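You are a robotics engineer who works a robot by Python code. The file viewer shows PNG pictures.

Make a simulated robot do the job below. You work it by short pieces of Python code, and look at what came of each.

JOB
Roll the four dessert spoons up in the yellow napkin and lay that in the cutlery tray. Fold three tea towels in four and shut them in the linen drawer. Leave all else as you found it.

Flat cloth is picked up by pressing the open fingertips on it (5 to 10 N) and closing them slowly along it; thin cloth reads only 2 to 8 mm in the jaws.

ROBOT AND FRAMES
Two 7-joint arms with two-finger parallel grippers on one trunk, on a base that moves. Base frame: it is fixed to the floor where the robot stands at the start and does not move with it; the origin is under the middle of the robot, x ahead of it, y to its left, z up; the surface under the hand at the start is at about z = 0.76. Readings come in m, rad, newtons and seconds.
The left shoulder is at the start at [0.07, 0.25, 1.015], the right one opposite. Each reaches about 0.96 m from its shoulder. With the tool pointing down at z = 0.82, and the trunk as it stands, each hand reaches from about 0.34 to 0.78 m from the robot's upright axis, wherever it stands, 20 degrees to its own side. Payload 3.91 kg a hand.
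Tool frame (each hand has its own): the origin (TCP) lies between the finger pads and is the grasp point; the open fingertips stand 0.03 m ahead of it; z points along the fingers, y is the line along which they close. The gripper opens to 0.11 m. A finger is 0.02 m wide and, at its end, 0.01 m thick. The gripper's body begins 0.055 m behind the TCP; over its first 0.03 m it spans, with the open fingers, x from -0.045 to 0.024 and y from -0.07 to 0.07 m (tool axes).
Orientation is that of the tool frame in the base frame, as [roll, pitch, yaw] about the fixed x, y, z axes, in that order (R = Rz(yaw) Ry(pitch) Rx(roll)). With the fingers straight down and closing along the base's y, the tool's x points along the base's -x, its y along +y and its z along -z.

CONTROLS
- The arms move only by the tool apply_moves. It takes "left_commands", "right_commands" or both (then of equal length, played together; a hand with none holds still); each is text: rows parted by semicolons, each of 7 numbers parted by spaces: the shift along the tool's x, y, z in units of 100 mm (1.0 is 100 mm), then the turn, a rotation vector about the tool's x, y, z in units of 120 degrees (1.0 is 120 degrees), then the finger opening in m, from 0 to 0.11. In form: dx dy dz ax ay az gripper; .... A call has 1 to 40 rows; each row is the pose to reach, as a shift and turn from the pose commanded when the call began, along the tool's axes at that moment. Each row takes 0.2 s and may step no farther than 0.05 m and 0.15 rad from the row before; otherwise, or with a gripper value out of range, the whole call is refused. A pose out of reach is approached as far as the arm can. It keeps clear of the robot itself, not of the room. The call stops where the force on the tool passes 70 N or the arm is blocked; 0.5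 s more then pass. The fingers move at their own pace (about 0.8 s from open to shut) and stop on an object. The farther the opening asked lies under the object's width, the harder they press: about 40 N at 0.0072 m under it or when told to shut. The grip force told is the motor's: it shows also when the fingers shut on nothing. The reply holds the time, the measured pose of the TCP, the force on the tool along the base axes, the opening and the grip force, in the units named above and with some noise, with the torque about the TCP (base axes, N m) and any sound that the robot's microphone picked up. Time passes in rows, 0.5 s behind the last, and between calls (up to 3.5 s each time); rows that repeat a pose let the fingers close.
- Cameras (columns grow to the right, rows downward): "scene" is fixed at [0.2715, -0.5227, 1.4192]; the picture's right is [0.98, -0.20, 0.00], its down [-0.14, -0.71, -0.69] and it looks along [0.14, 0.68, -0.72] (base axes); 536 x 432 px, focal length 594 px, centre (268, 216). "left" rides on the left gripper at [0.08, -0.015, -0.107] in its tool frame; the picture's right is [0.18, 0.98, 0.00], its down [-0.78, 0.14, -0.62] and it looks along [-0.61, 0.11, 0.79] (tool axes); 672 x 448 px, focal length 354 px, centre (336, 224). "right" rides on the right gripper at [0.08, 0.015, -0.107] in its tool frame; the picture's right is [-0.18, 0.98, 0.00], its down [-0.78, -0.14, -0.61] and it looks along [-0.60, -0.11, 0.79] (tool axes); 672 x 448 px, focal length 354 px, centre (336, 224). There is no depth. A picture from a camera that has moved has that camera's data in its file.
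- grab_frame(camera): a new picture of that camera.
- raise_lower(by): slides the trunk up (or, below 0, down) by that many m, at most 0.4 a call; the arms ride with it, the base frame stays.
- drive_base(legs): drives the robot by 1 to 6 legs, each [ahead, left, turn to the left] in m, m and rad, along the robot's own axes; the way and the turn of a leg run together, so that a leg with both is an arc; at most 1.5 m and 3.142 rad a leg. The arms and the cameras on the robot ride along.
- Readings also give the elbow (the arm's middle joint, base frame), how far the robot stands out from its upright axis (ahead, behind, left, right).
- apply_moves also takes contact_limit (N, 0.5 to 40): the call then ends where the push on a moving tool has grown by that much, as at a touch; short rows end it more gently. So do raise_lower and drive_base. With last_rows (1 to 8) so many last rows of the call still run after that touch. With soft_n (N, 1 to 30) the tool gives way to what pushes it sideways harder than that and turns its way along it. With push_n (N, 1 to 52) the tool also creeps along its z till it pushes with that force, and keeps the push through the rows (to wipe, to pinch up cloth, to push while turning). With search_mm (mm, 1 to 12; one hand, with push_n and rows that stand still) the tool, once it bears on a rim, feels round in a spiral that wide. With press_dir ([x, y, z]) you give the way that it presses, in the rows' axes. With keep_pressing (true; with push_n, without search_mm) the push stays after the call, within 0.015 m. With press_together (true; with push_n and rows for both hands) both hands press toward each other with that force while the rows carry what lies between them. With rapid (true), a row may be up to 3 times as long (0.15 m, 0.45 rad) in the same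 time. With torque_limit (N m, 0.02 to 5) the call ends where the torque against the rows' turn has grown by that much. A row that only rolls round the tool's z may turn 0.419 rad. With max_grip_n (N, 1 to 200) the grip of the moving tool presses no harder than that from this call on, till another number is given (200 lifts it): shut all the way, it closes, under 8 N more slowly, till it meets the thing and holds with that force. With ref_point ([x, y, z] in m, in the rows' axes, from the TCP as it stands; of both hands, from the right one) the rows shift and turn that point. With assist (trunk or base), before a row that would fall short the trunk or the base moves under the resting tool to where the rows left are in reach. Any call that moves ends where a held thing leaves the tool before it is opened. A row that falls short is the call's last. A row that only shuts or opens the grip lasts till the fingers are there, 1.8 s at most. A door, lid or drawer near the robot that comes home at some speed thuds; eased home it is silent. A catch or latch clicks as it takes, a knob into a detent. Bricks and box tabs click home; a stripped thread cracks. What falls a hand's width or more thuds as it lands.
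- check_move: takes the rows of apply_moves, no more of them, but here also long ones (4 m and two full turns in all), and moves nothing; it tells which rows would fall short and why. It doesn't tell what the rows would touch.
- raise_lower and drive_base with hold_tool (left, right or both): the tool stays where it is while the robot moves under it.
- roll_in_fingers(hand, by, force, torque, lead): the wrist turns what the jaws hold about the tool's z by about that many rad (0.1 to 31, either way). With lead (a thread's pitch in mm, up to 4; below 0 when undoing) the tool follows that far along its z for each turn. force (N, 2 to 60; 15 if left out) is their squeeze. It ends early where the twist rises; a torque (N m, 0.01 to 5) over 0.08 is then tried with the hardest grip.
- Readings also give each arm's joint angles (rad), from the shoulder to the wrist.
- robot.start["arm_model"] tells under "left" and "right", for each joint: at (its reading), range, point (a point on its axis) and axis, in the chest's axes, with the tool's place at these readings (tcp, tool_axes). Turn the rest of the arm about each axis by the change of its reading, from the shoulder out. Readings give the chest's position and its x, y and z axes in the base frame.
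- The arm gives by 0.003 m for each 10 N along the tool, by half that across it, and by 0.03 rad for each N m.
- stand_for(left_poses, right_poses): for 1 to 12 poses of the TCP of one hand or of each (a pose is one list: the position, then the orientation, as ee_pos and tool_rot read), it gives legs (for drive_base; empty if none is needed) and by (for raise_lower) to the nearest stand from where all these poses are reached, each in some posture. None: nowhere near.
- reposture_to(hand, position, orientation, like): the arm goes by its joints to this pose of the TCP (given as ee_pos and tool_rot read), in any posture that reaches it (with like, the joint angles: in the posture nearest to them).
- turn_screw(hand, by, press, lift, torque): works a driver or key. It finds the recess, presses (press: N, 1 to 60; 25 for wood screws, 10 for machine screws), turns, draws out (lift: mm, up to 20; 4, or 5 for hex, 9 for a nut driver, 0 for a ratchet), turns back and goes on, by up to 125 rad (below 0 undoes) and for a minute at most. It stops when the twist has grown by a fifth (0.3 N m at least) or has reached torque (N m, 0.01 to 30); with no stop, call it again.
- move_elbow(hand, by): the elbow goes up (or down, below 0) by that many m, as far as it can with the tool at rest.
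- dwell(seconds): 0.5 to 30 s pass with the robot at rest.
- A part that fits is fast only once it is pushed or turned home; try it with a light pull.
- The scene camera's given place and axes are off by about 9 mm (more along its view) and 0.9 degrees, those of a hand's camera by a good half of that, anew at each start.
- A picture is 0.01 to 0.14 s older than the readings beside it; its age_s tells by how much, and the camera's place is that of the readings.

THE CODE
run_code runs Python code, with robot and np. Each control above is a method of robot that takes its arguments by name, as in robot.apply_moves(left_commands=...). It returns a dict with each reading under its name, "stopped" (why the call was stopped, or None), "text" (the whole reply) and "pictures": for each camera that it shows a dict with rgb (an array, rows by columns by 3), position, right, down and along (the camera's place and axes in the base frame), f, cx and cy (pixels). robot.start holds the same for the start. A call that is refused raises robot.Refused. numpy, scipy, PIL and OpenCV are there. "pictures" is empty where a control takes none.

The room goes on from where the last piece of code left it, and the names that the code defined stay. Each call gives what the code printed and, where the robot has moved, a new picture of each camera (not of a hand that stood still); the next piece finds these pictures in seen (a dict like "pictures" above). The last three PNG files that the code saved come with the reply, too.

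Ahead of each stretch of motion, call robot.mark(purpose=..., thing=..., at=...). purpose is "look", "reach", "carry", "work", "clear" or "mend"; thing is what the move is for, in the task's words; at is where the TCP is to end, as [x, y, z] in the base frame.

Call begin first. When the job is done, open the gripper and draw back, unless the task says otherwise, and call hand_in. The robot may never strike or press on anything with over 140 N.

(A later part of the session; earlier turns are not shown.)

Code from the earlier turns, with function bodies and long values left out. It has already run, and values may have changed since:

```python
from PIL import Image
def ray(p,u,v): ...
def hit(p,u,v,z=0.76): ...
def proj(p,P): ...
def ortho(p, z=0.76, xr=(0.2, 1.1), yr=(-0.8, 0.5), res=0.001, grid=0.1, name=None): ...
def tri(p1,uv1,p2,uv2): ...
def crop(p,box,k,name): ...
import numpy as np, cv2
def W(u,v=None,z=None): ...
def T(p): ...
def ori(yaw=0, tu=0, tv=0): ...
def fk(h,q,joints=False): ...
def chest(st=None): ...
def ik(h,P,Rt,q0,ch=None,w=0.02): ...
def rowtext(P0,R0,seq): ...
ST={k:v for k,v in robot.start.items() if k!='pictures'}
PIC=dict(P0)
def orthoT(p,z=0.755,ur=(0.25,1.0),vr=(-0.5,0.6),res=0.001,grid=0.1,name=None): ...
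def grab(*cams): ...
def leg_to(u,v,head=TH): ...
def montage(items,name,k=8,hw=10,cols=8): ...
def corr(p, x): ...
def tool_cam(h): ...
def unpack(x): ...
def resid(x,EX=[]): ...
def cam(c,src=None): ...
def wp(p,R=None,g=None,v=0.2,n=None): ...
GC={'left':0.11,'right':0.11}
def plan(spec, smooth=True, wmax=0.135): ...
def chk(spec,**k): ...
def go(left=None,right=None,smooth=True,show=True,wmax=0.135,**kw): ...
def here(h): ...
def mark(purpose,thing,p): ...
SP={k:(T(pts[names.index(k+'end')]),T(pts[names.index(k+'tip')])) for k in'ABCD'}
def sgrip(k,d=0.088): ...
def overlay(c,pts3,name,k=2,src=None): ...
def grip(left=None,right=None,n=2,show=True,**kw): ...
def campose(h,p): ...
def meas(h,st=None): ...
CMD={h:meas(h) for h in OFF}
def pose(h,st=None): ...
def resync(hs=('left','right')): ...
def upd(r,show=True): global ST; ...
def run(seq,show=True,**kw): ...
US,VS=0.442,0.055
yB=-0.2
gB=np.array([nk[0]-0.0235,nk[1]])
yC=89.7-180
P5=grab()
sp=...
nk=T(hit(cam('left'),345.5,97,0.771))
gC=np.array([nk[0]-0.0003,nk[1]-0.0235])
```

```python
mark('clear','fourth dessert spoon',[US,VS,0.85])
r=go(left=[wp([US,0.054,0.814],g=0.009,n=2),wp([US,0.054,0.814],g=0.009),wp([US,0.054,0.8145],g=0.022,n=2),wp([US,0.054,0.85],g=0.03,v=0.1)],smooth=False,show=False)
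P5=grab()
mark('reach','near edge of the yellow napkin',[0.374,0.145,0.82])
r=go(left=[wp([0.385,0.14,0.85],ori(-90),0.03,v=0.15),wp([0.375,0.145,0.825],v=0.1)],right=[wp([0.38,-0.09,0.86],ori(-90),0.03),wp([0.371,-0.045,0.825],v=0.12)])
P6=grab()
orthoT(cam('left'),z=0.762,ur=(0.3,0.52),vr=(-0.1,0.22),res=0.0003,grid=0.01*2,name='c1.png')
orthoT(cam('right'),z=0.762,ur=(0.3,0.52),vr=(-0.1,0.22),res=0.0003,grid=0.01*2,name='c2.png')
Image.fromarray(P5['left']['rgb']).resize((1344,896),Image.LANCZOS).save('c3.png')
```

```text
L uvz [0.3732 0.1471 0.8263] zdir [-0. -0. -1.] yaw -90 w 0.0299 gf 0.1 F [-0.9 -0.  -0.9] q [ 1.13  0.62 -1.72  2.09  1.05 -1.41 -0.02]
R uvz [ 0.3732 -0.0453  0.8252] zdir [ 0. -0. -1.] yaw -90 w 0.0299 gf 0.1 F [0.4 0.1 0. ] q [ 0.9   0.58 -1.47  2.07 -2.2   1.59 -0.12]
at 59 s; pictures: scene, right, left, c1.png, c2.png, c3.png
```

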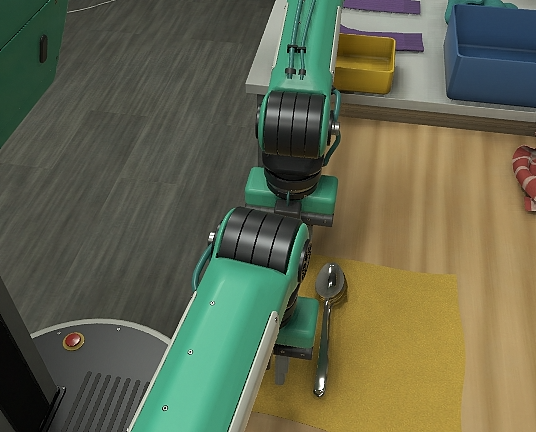

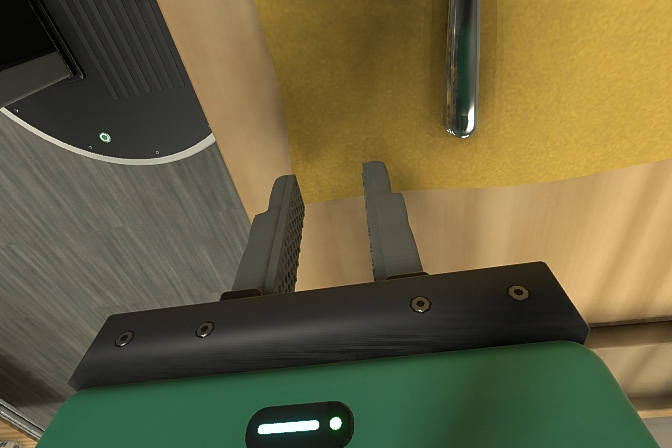

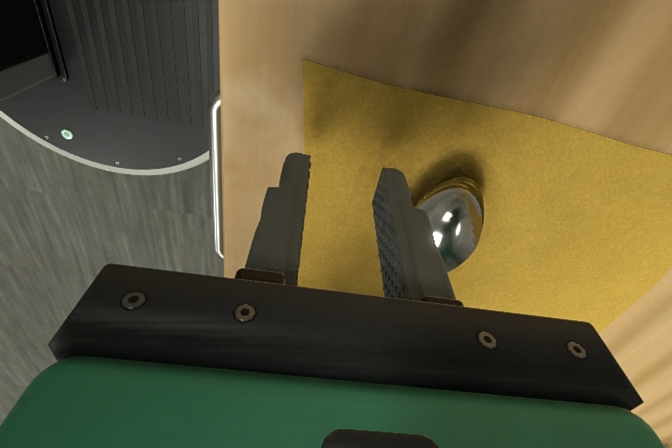

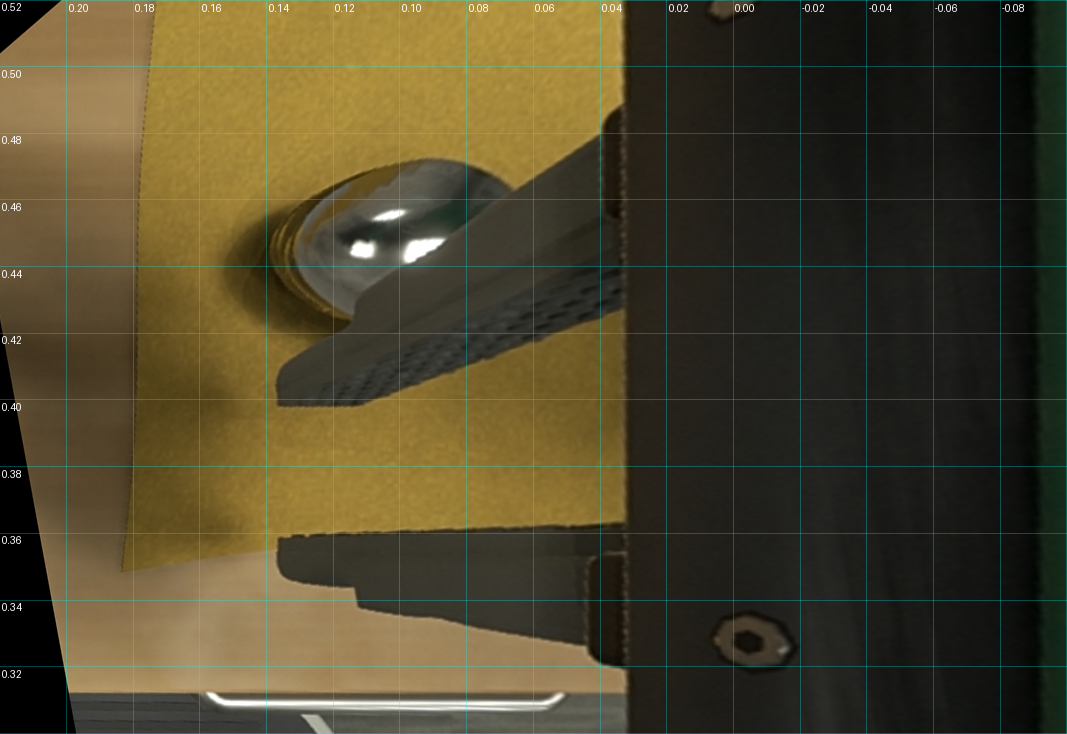

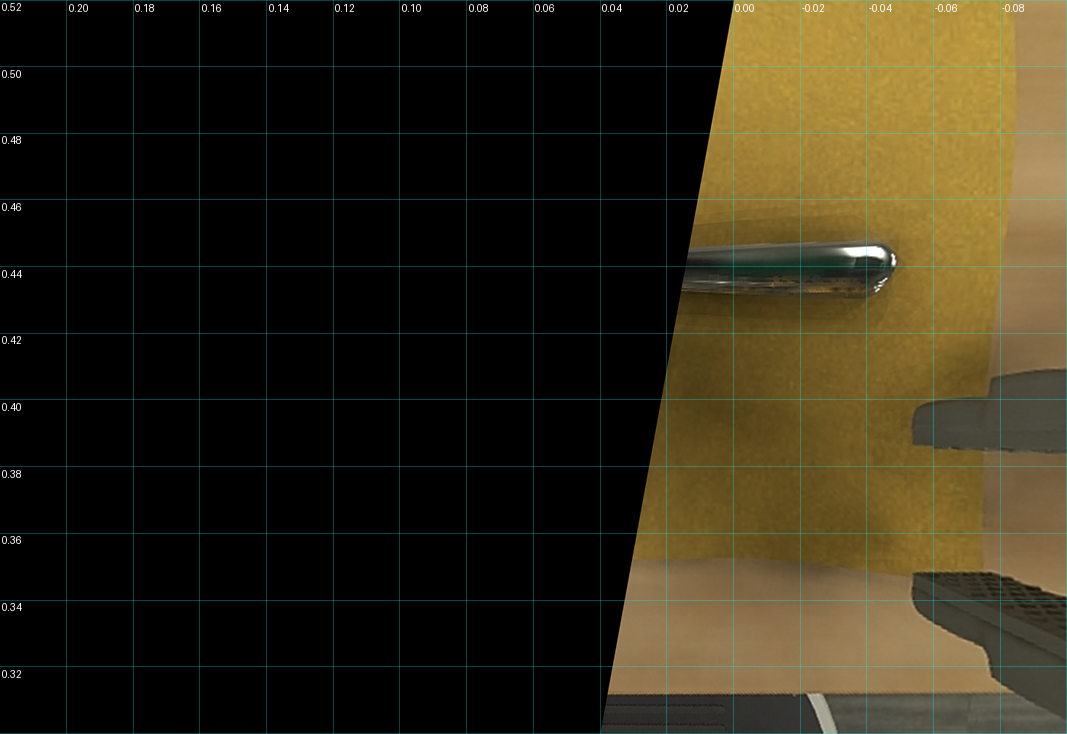

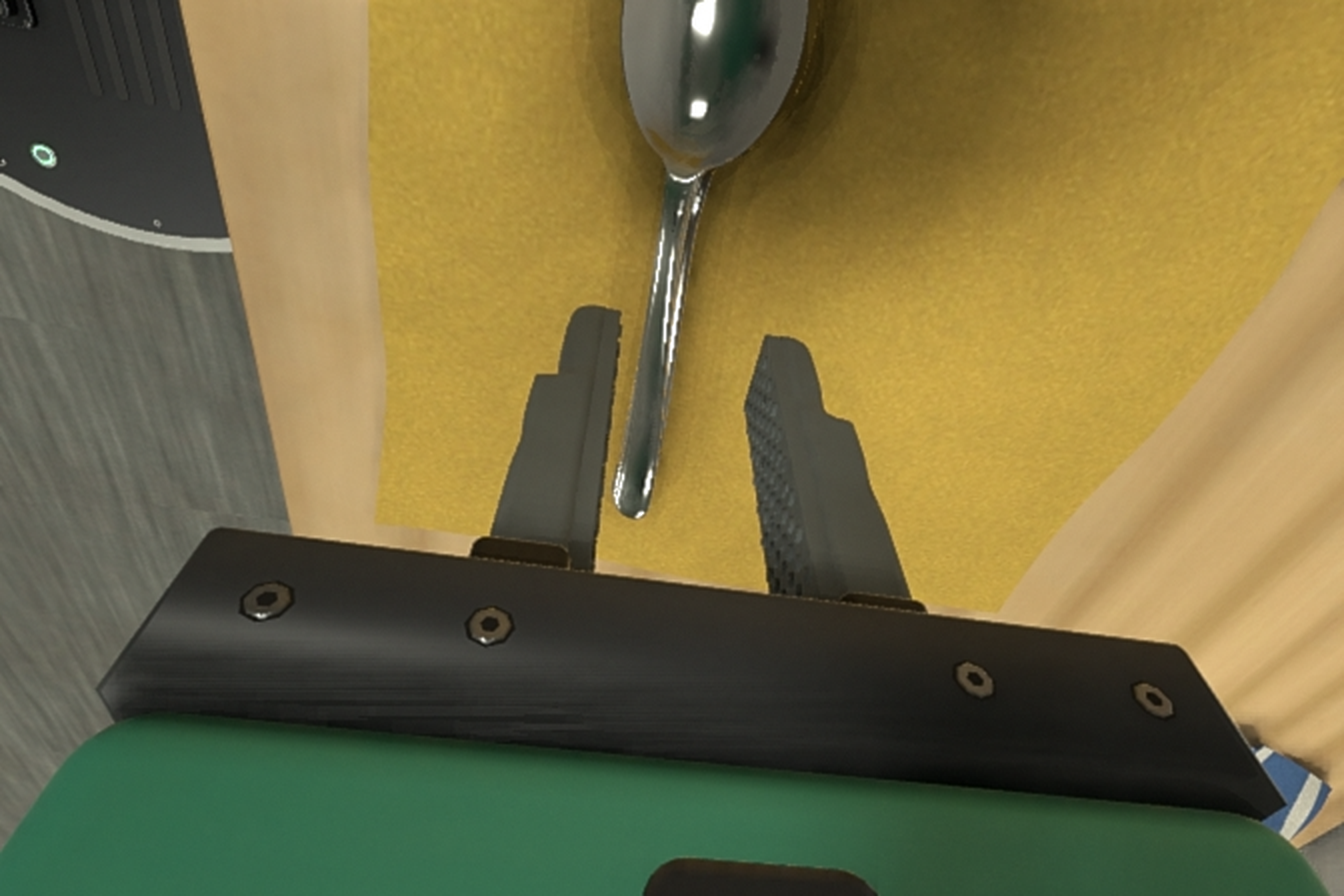

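```python
def pinch(hs,w0,F=7.0,shift=None,n=7,show=True):
    # hs: hands; shift: {hand: table-frame shift over the closing}
    seq={}
    for h in hs:
        P,Rm=CMD[h]; d=W(np.array((shift or {}).get(h,[0,0,0]),float)); w=w0[h] if isinstance(w0,dict) else w0
        seq[h]=[(P,Rm,w)]*3+[(P+d*k/n,Rm,max(0.0,w*(1-k/n))) for k in range(1,n+1)]+[(P+d,Rm,0.0)]
    return run(seq,show,push_n=F)
mark('reach','near edge of the yellow napkin',[0.377,0.147,0.792])
r=go(left=[wp([0.377,0.147,0.80],v=0.08),wp([0.377,0.147,0.7935],v=0.035)],right=[wp([0.371,-0.047,0.80],v=0.08),wp([0.371,-0.047,0.7935],v=0.035)])
mark('work','pinch the yellow napkin',[0.389,0.147,0.792])
r=pinch(['left','right'],0.03,shift={'left':[0.012,0,0],'right':[0.012,0,0]})
```

```text
L uvz [0.3785 0.1462 0.7943] zdir [-0. -0. -1.] yaw -90 w 0.0299 gf 0.1 F [0.1 0.2 0.6] q [ 1.09  0.61 -1.75  2.03  1.   -1.36 -0.05]
R uvz [ 0.3718 -0.0475  0.7931] zdir [ 0. -0. -1.] yaw -90 w 0.0299 gf 0.0 F [-0.  -0.8  0. ] q [ 0.86  0.58 -1.5   2.02 -2.25  1.54 -0.14]
L uvz [0.3877 0.1478 0.7917] zdir [-0. -0. -1.] yaw -90 w 0.0019 gf 1.1 F [-1.2 -0.9  6.6] q [ 1.09  0.61 -1.74  1.99  1.02 -1.35 -0.09]
R uvz [ 0.3829 -0.0462  0.7911] zdir [-0. -0. -1.] yaw -90 w 0.0074 gf 18.4 F [-2.2  0.5  7.3] q [ 0.87  0.57 -1.49  1.98 -2.23  1.53 -0.18]
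at 62 s; pictures: scene, right, left
```

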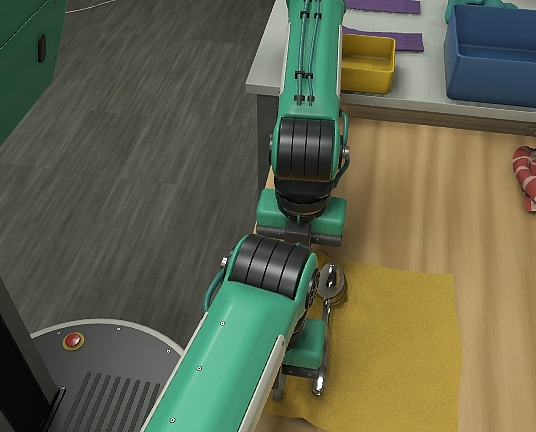

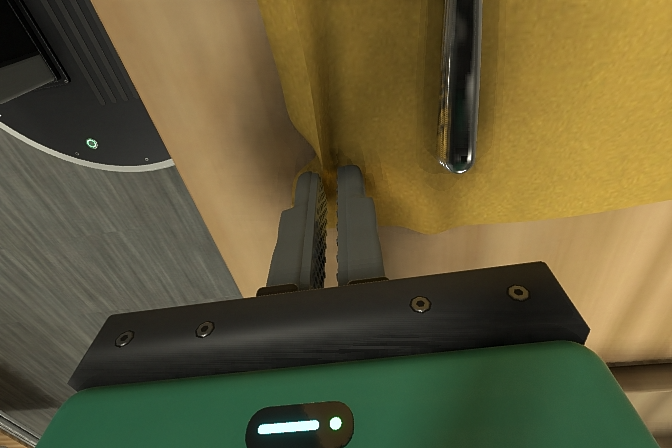

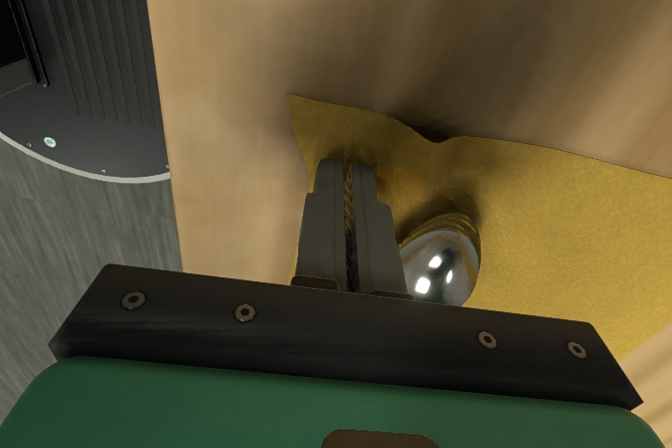

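```python
P7=grab()
crop(P7['left'],(260,70,500,310),4,'c1.png'); crop(P7['right'],(240,60,480,300),4,'c2.png')
print(r['text'])
```

```text
time_s: 62.1
left_ee_pos: [0.4149, -0.0046, 0.7917]
left_tool_rot: [-3.139, 0.003, 1.192]
left_ft_force: [-1.4, -0.4, 6.6]
left_ft_torque: [0.0, 0.05, 0.0]
left_grip_width: 0.0019
left_finger_force: 1.1
left_joint angles: [1.087, 0.606, -1.738, 1.99, 1.016, -1.349, -0.086]
left_elbow: [0.5011, 0.3454, 1.073]
right_ee_pos: [0.3393, -0.1833, 0.7911]
right_tool_rot: [-3.139, 0.002, 1.201]
right_ft_force: [-1.8, 1.3, 7.3]
right_ft_torque: [0.12, 0.02, -0.02]
right_grip_width: 0.0074
right_finger_force: 18.4
right_joint angles: [0.867, 0.569, -1.491, 1.984, -2.232, 1.527, -0.176]
right_elbow: [0.1297, -0.4879, 1.0114]
left joints allow a turn about the tool's z of: [3.316, -4.014]
right joints allow a turn about the tool's z of: [3.84, -3.316]
trunk travel left (down, up): [-0.67, 0.27]
robot x, y, heading: [-0.0144, 0.0528, -0.382]
stands out: [0.476, 0.29, 0.534, 0.518]
chest position: [-0.0109, 0.0509, 1.2342]
chest axes: [[0.9284, -0.3717, -0.0022], [0.3717, 0.9284, -0.0001], [0.0021, -0.0008, 1.0]]
at 62 s; pictures: c1.png, c2.png
```

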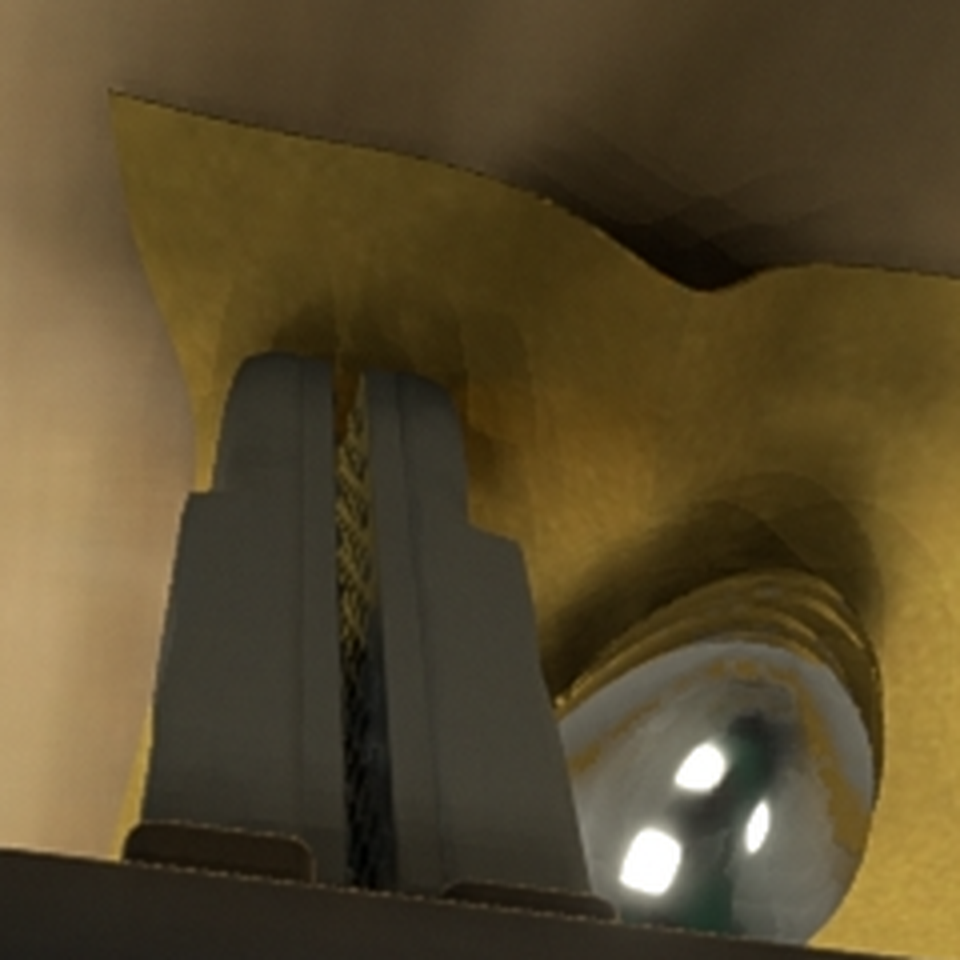

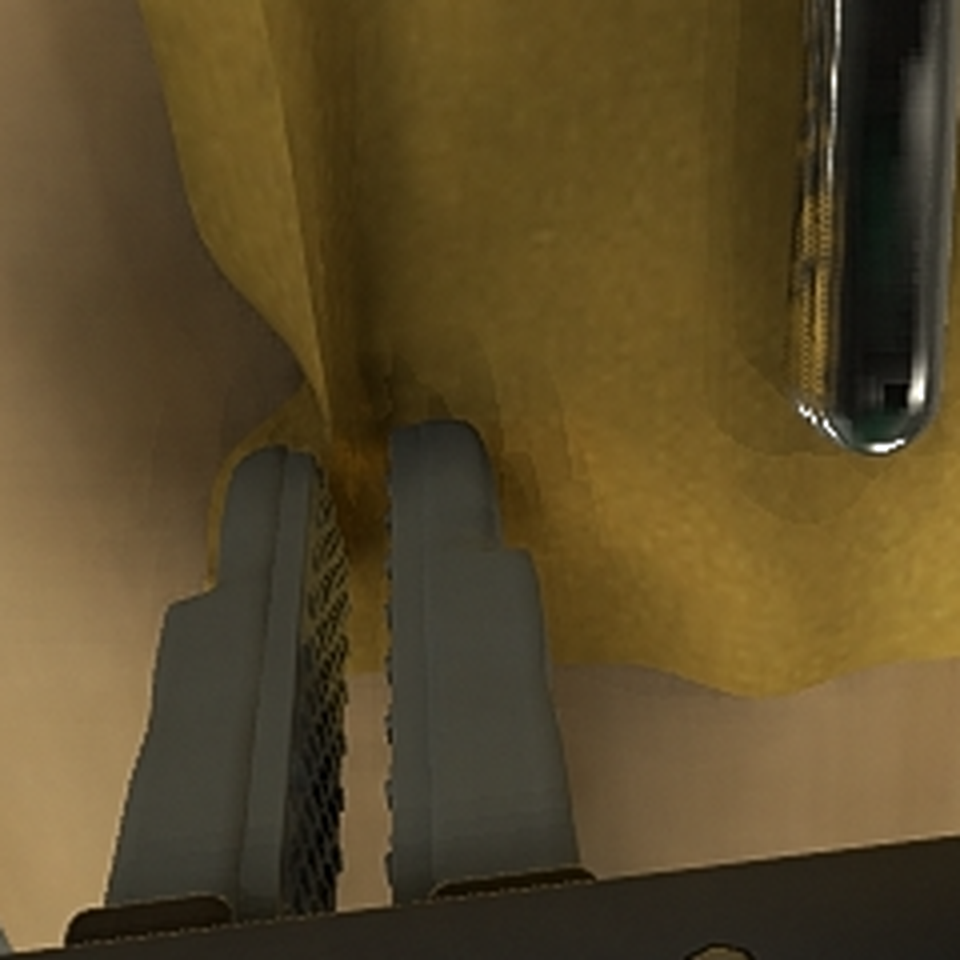

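```python
r=upd(robot.dwell(seconds=0.5))
P7=grab()
crop(P7['left'],(260,70,500,310),4,'c1.png'); crop(P7['right'],(240,60,480,300),4,'c2.png')
```

```text
L uvz [0.3877 0.1478 0.7917] zdir [-0. -0. -1.] yaw -90 w 0.0019 gf 1.8 F [-2.4 -0.8  6.9] q [ 1.09  0.61 -1.74  1.99  1.01 -1.35 -0.09]
R uvz [ 0.383  -0.0462  0.7911] zdir [-0. -0. -1.] yaw -90 w 0.0074 gf 17.9 F [-1.6  1.2  8.7] q [ 0.87  0.57 -1.49  1.98 -2.23  1.53 -0.18]
at 63 s; pictures: scene, c1.png, c2.png
```

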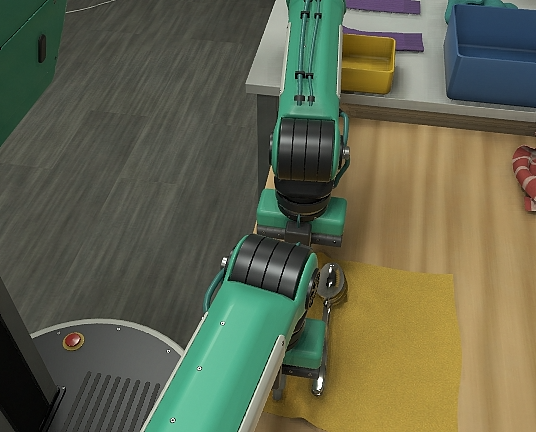

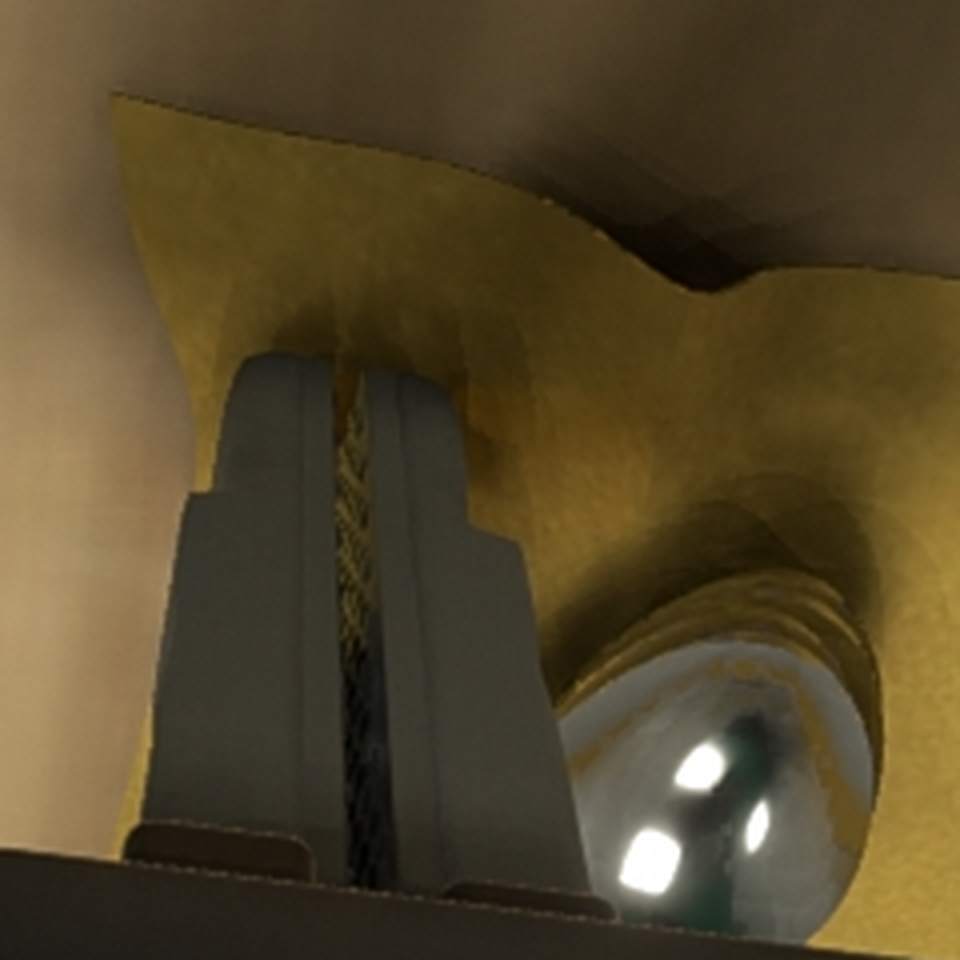

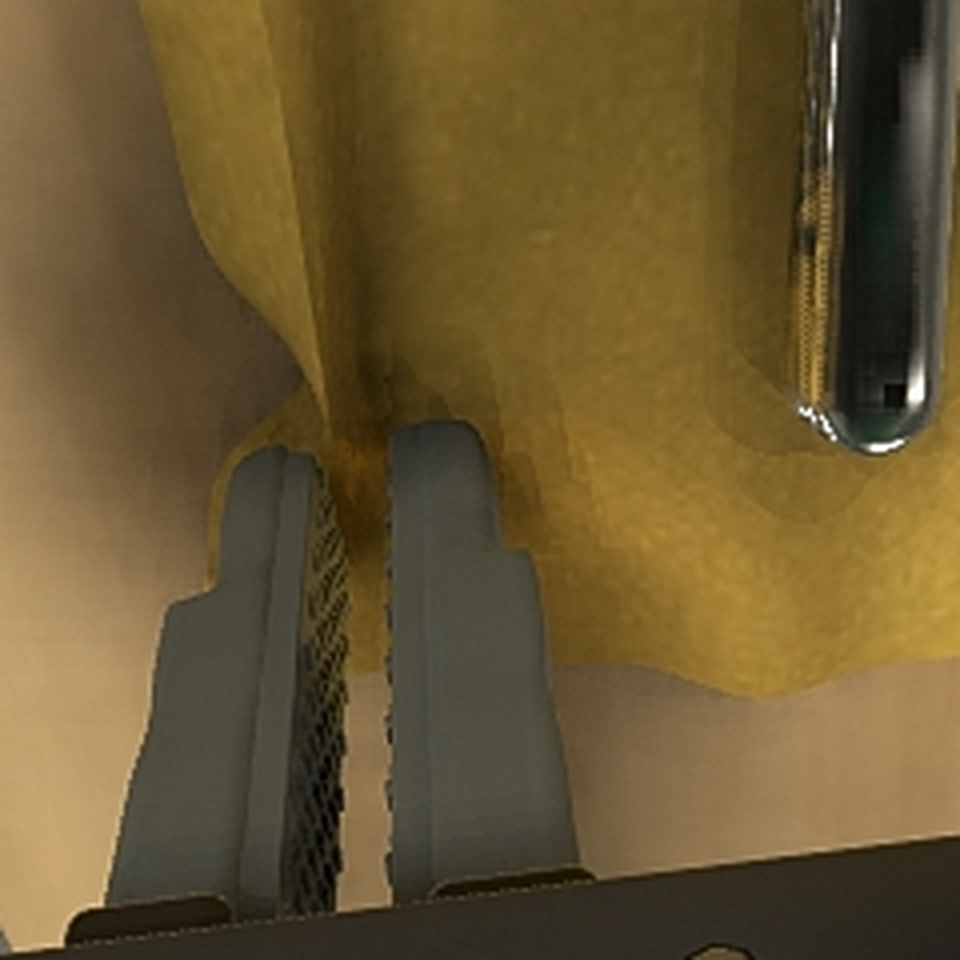

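```python
mark('mend','pinch on the yellow napkin',[0.382,0.15,0.805])
pr=here('right')
r=go(right=[wp(pr,g=0.0,n=3),wp([pr[0],pr[1],0.803],v=0.04)],left=[wp([0.388,0.148,0.797],g=0.002,n=3),wp([0.382,0.15,0.812],g=0.05,v=0.05)],smooth=False)
P7=grab()
crop(P7['left'],(220,50,500,310),4,'c1.png'); crop(P7['right'],(240,20,500,300),4,'c2.png')
```

```text
L uvz [0.3836 0.1489 0.8116] zdir [-0. -0. -1.] yaw -90 w 0.0496 gf 0.0 F [0.6 0.3 0.4] q [ 1.11  0.62 -1.72  2.04  1.03 -1.38 -0.07]
R uvz [ 0.3834 -0.0483  0.8027] zdir [-0. -0. -1.] yaw -90 w 0.0073 gf 17.5 F [ 0.   0.4 -0.2] q [ 0.88  0.57 -1.48  2.   -2.22  1.55 -0.17]
at 64 s; pictures: scene, right, left, c1.png, c2.png
```

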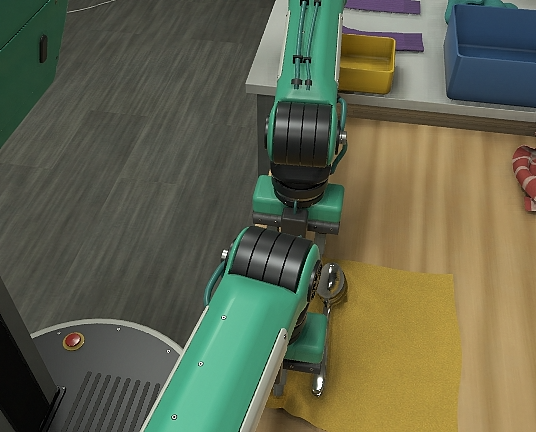

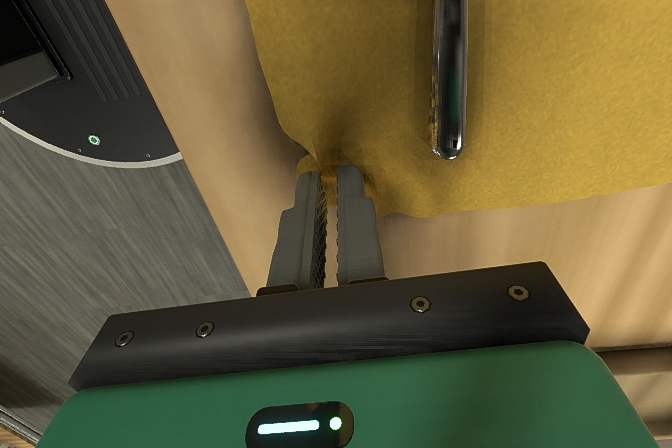

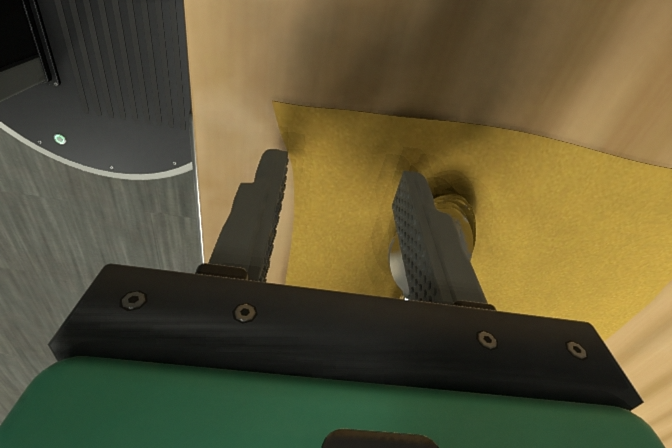

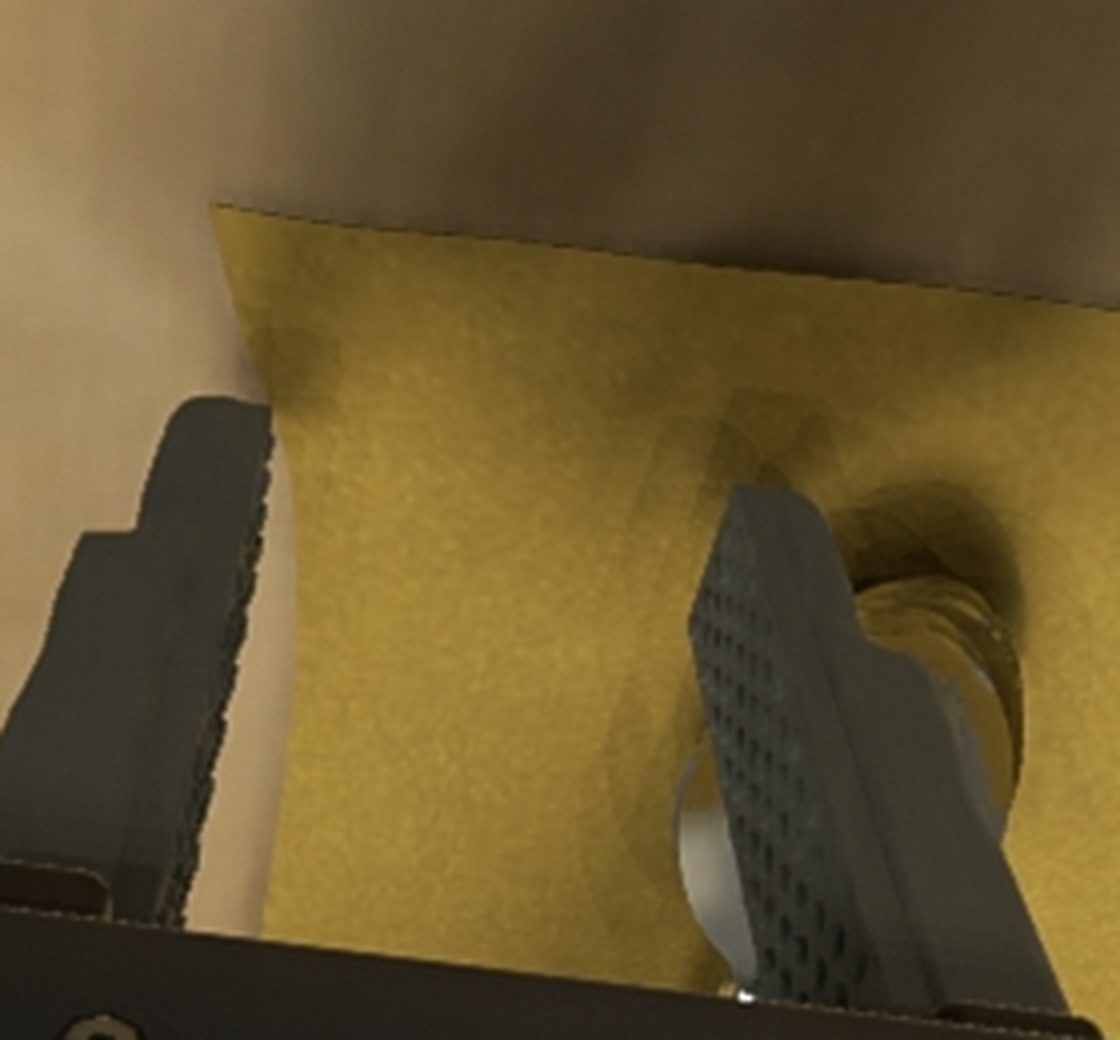

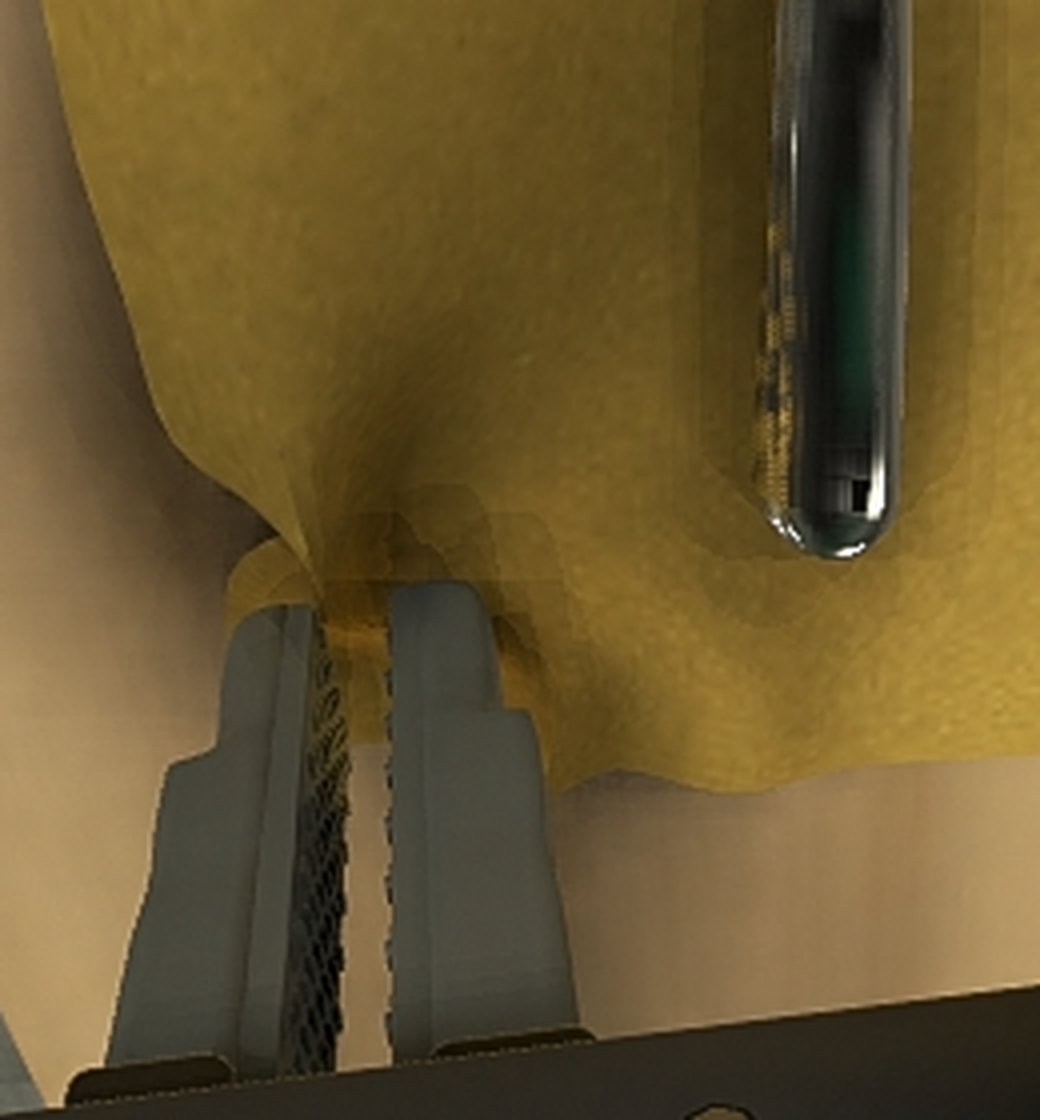

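```python
orthoT(cam('left'),z=0.762,ur=(0.3,0.52),vr=(0.02,0.22),res=0.0003,grid=0.02,name='c1.png')
orthoT(cam('scene'),z=0.762,ur=(0.3,0.65),vr=(-0.12,0.22),res=0.0004,grid=0.02,name='c2.png')
```

```text
at 64 s; pictures: c1.png, c2.png
```

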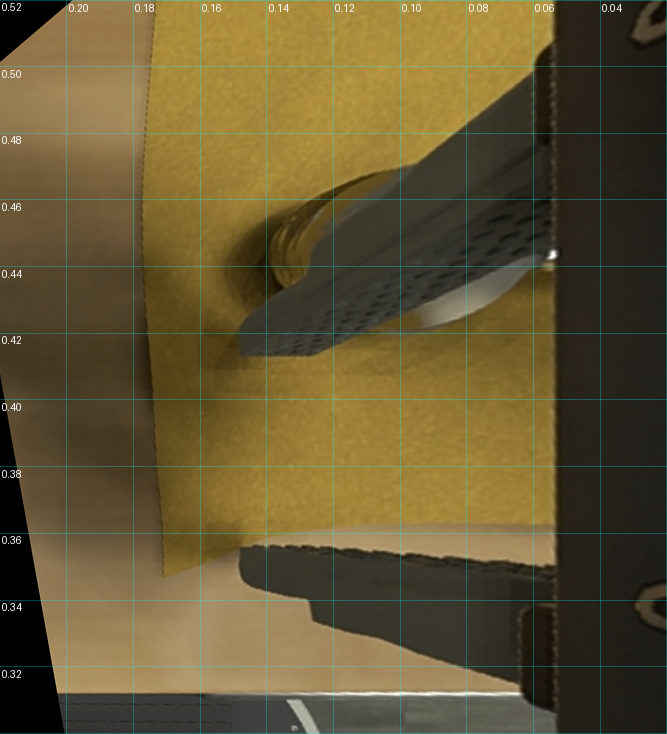

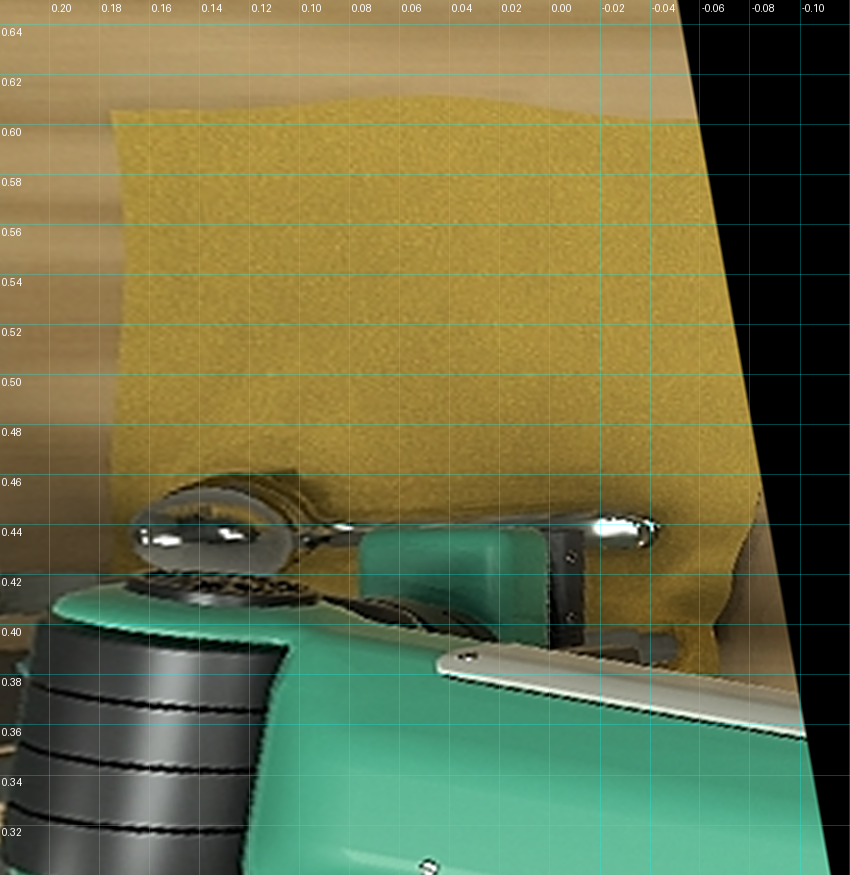

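```python
mark('mend','pinch on the yellow napkin',[0.382,0.147,0.792])
r=go(left=[wp([0.382,0.147,0.80],g=0.036,v=0.06),wp([0.382,0.147,0.7935],v=0.035)])
r=pinch(['left'],0.036,n=6)
pl=here('left')
r=go(left=[wp([pl[0]+0.002,pl[1],0.804],v=0.04)],smooth=False)
P7=grab()
crop(P7['left'],(220,50,500,310),4,'c1.png')
```

```text
L uvz [0.3826 0.1471 0.7925] zdir [-0. -0. -1.] yaw -90 w 0.0357 gf 0.0 F [-0.8  0.3 -0.2] q [ 1.08  0.61 -1.74  2.01  1.   -1.36 -0.07]
STOPPED: stopped in row 10 (right hand): the held thing left the tool; the commanded pose is now the measured one
  > stopped in row 10 (right hand): the held thing left the tool; the commanded pose is now the measured one
L uvz [0.3836 0.1459 0.792 ] zdir [-0. -0. -1.] yaw -90 w 0.0001 gf 26.2 F [-0.3 -0.2 -0.2] q [ 1.08  0.61 -1.74  2.01  1.   -1.36 -0.07]
L uvz [0.3851 0.1472 0.8028] zdir [-0. -0. -1.] yaw -90 w 0.0001 gf 26.1 F [-0.4 -0.1  0.7] q [ 1.09  0.62 -1.72  2.02  1.02 -1.38 -0.08]
at 69 s; pictures: scene, right, left, c1.png
```

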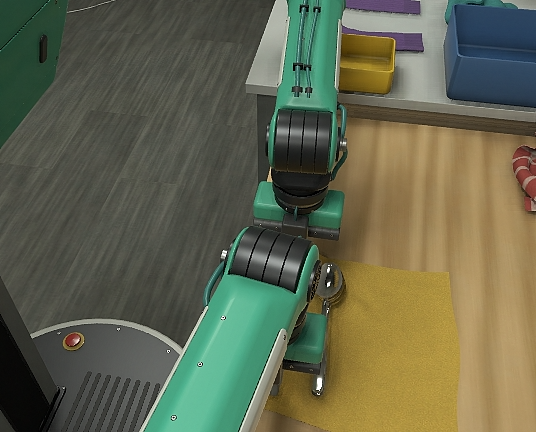

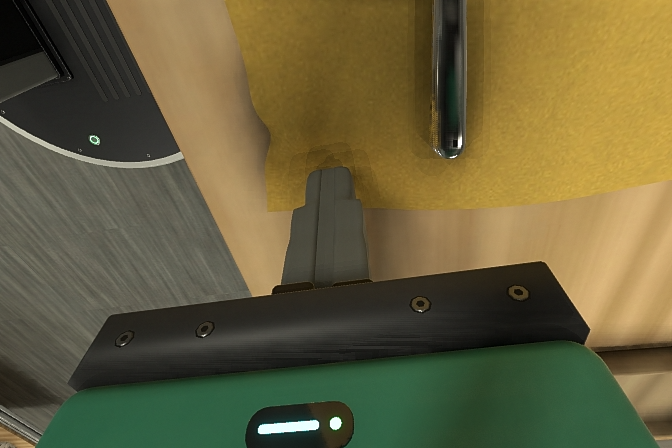

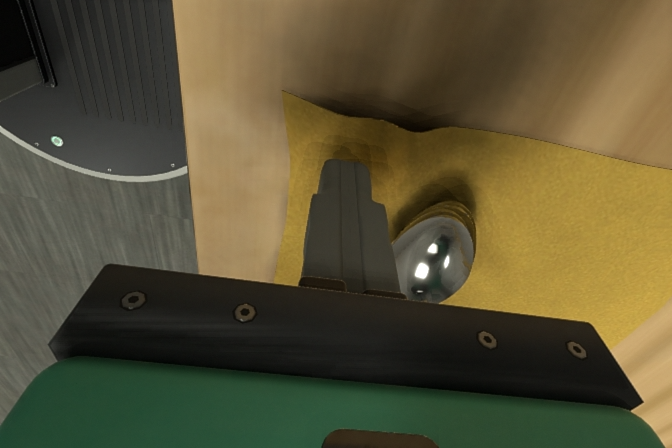

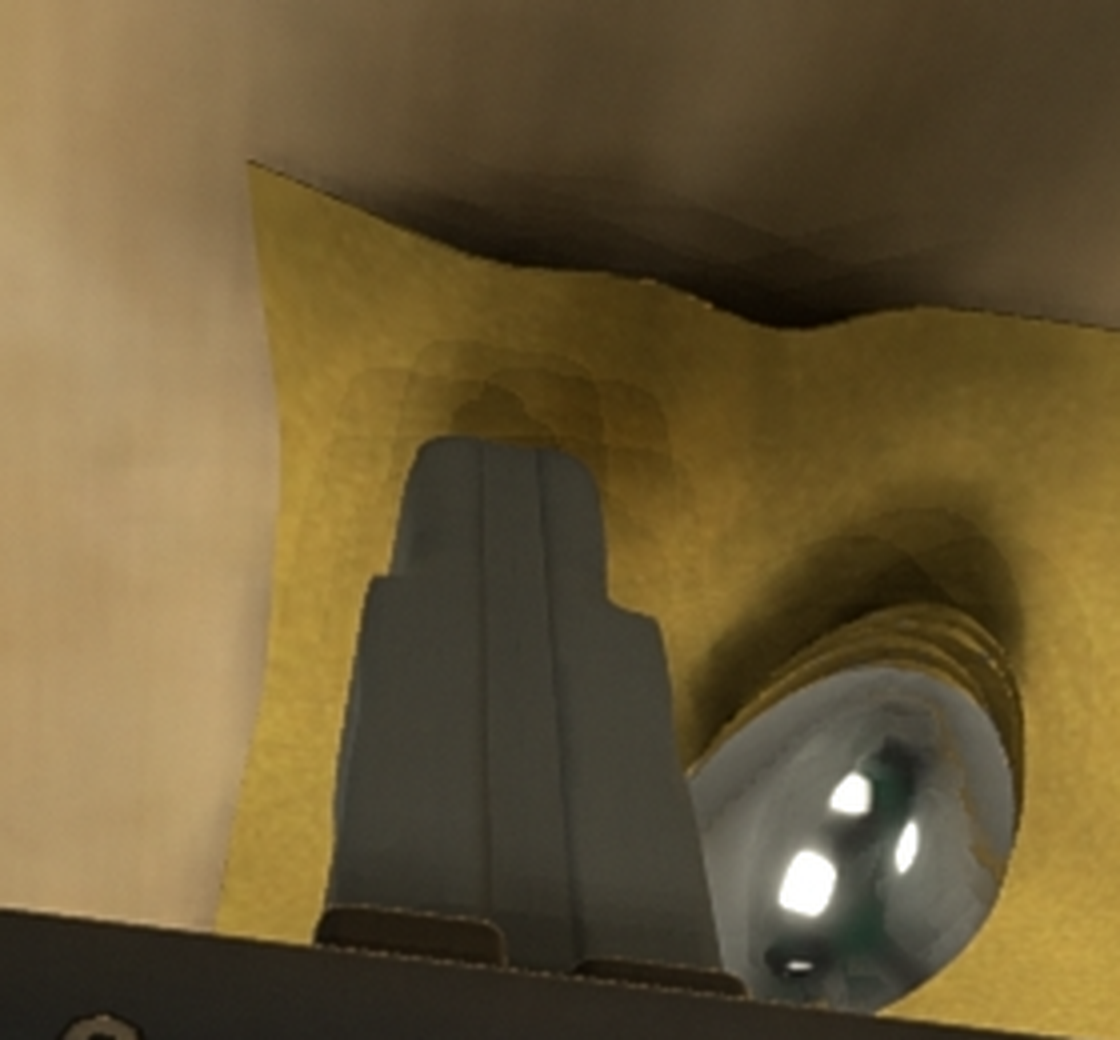

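```python
HIST=[]
def grab(*cams):
    for c in cams or ('scene','left','right'):
        PIC.update(robot.grab_frame(camera=c)['pictures'])
    HIST.append(dict(PIC)); return dict(PIC)
resync(); GC.update(left=0.0,right=0.0)
mark('mend','stack of dessert spoons on the napkin',[0.438,0.055,0.835])
r=go(left=[wp([0.39,0.14,0.835],ori(-90),0.012,v=0.1),wp([0.438,0.056,0.84],g=0.03,v=0.12)],right=[wp([0.383,-0.055,0.83],ori(-90),0.02,v=0.1),wp([0.385,-0.135,0.835],g=0.05,v=0.12)])
P8=grab()
orthoT(cam('left'),z=0.78,ur=(0.32,0.52),vr=(-0.08,0.2),res=0.0003,grid=0.02,name='c1.png')
```

```text
L uvz [0.4384 0.0553 0.8391] zdir [-0.  0. -1.] yaw -90 w 0.0299 gf 0.1 F [ 0.3 -0.2 -0.1] q [ 1.16  0.38 -1.65  1.82  1.14 -1.45 -0.08]
R uvz [ 0.3847 -0.1344  0.835 ] zdir [ 0.  0. -1.] yaw -90 w 0.0501 gf 0.0 F [ 0.2 -0.3 -0.2] q [ 0.91  0.81 -1.43  2.13 -2.15  1.52 -0.27]
at 72 s; pictures: scene, right, left, c1.png
```

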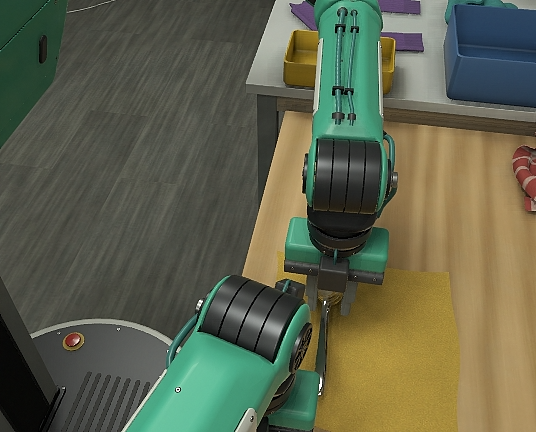

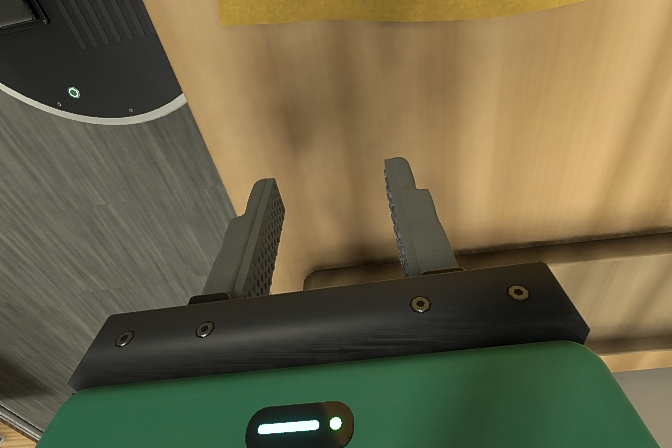

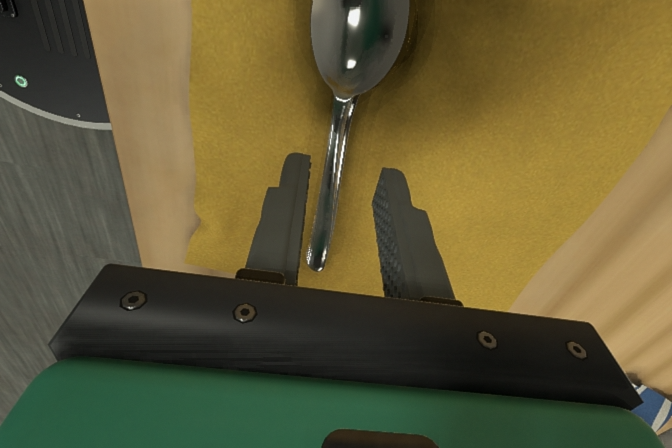

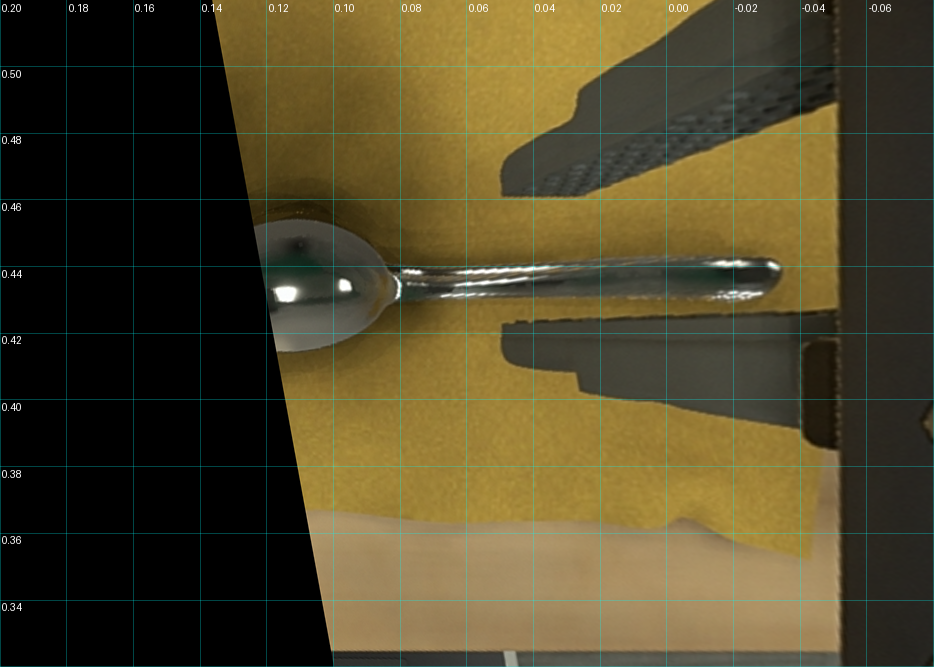

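```python
mark('mend','stack of dessert spoons on the napkin',[0.468,0.055,0.7955])
r=go(left=[wp([0.4355,0.056,0.812],ori(-90.5),0.024,v=0.08),wp([0.4355,0.056,0.7955],v=0.05),wp([0.4355,0.056,0.7955],g=0.012,n=2),wp([0.4355,0.056,0.7955],g=0.0),wp([0.4355,0.056,0.7955],g=0.0)],smooth=False)
assert 0.003<ST['left_grip_width']<0.012
r=go(left=[wp([0.438,0.056,0.804],v=0.03),wp([0.466,0.056,0.804],ori(-90),v=0.05),wp([0.468,0.056,0.7955],v=0.02)])
```

```text
L uvz [0.4354 0.0549 0.7955] zdir [ 0. -0. -1.] yaw -90 w 0.0066 gf 39.7 F [ 0.5 -0.8  1. ] q [ 1.1   0.37 -1.68  1.77  1.07 -1.39 -0.1 ]
L uvz [0.4677 0.0579 0.7961] zdir [ 0. -0. -1.] yaw -90 w 0.0066 gf 40.1 F [ 0.4 -0.3 -1.9] q [ 1.12  0.36 -1.66  1.68  1.11 -1.38 -0.18]
at 76 s; pictures: scene, left
```

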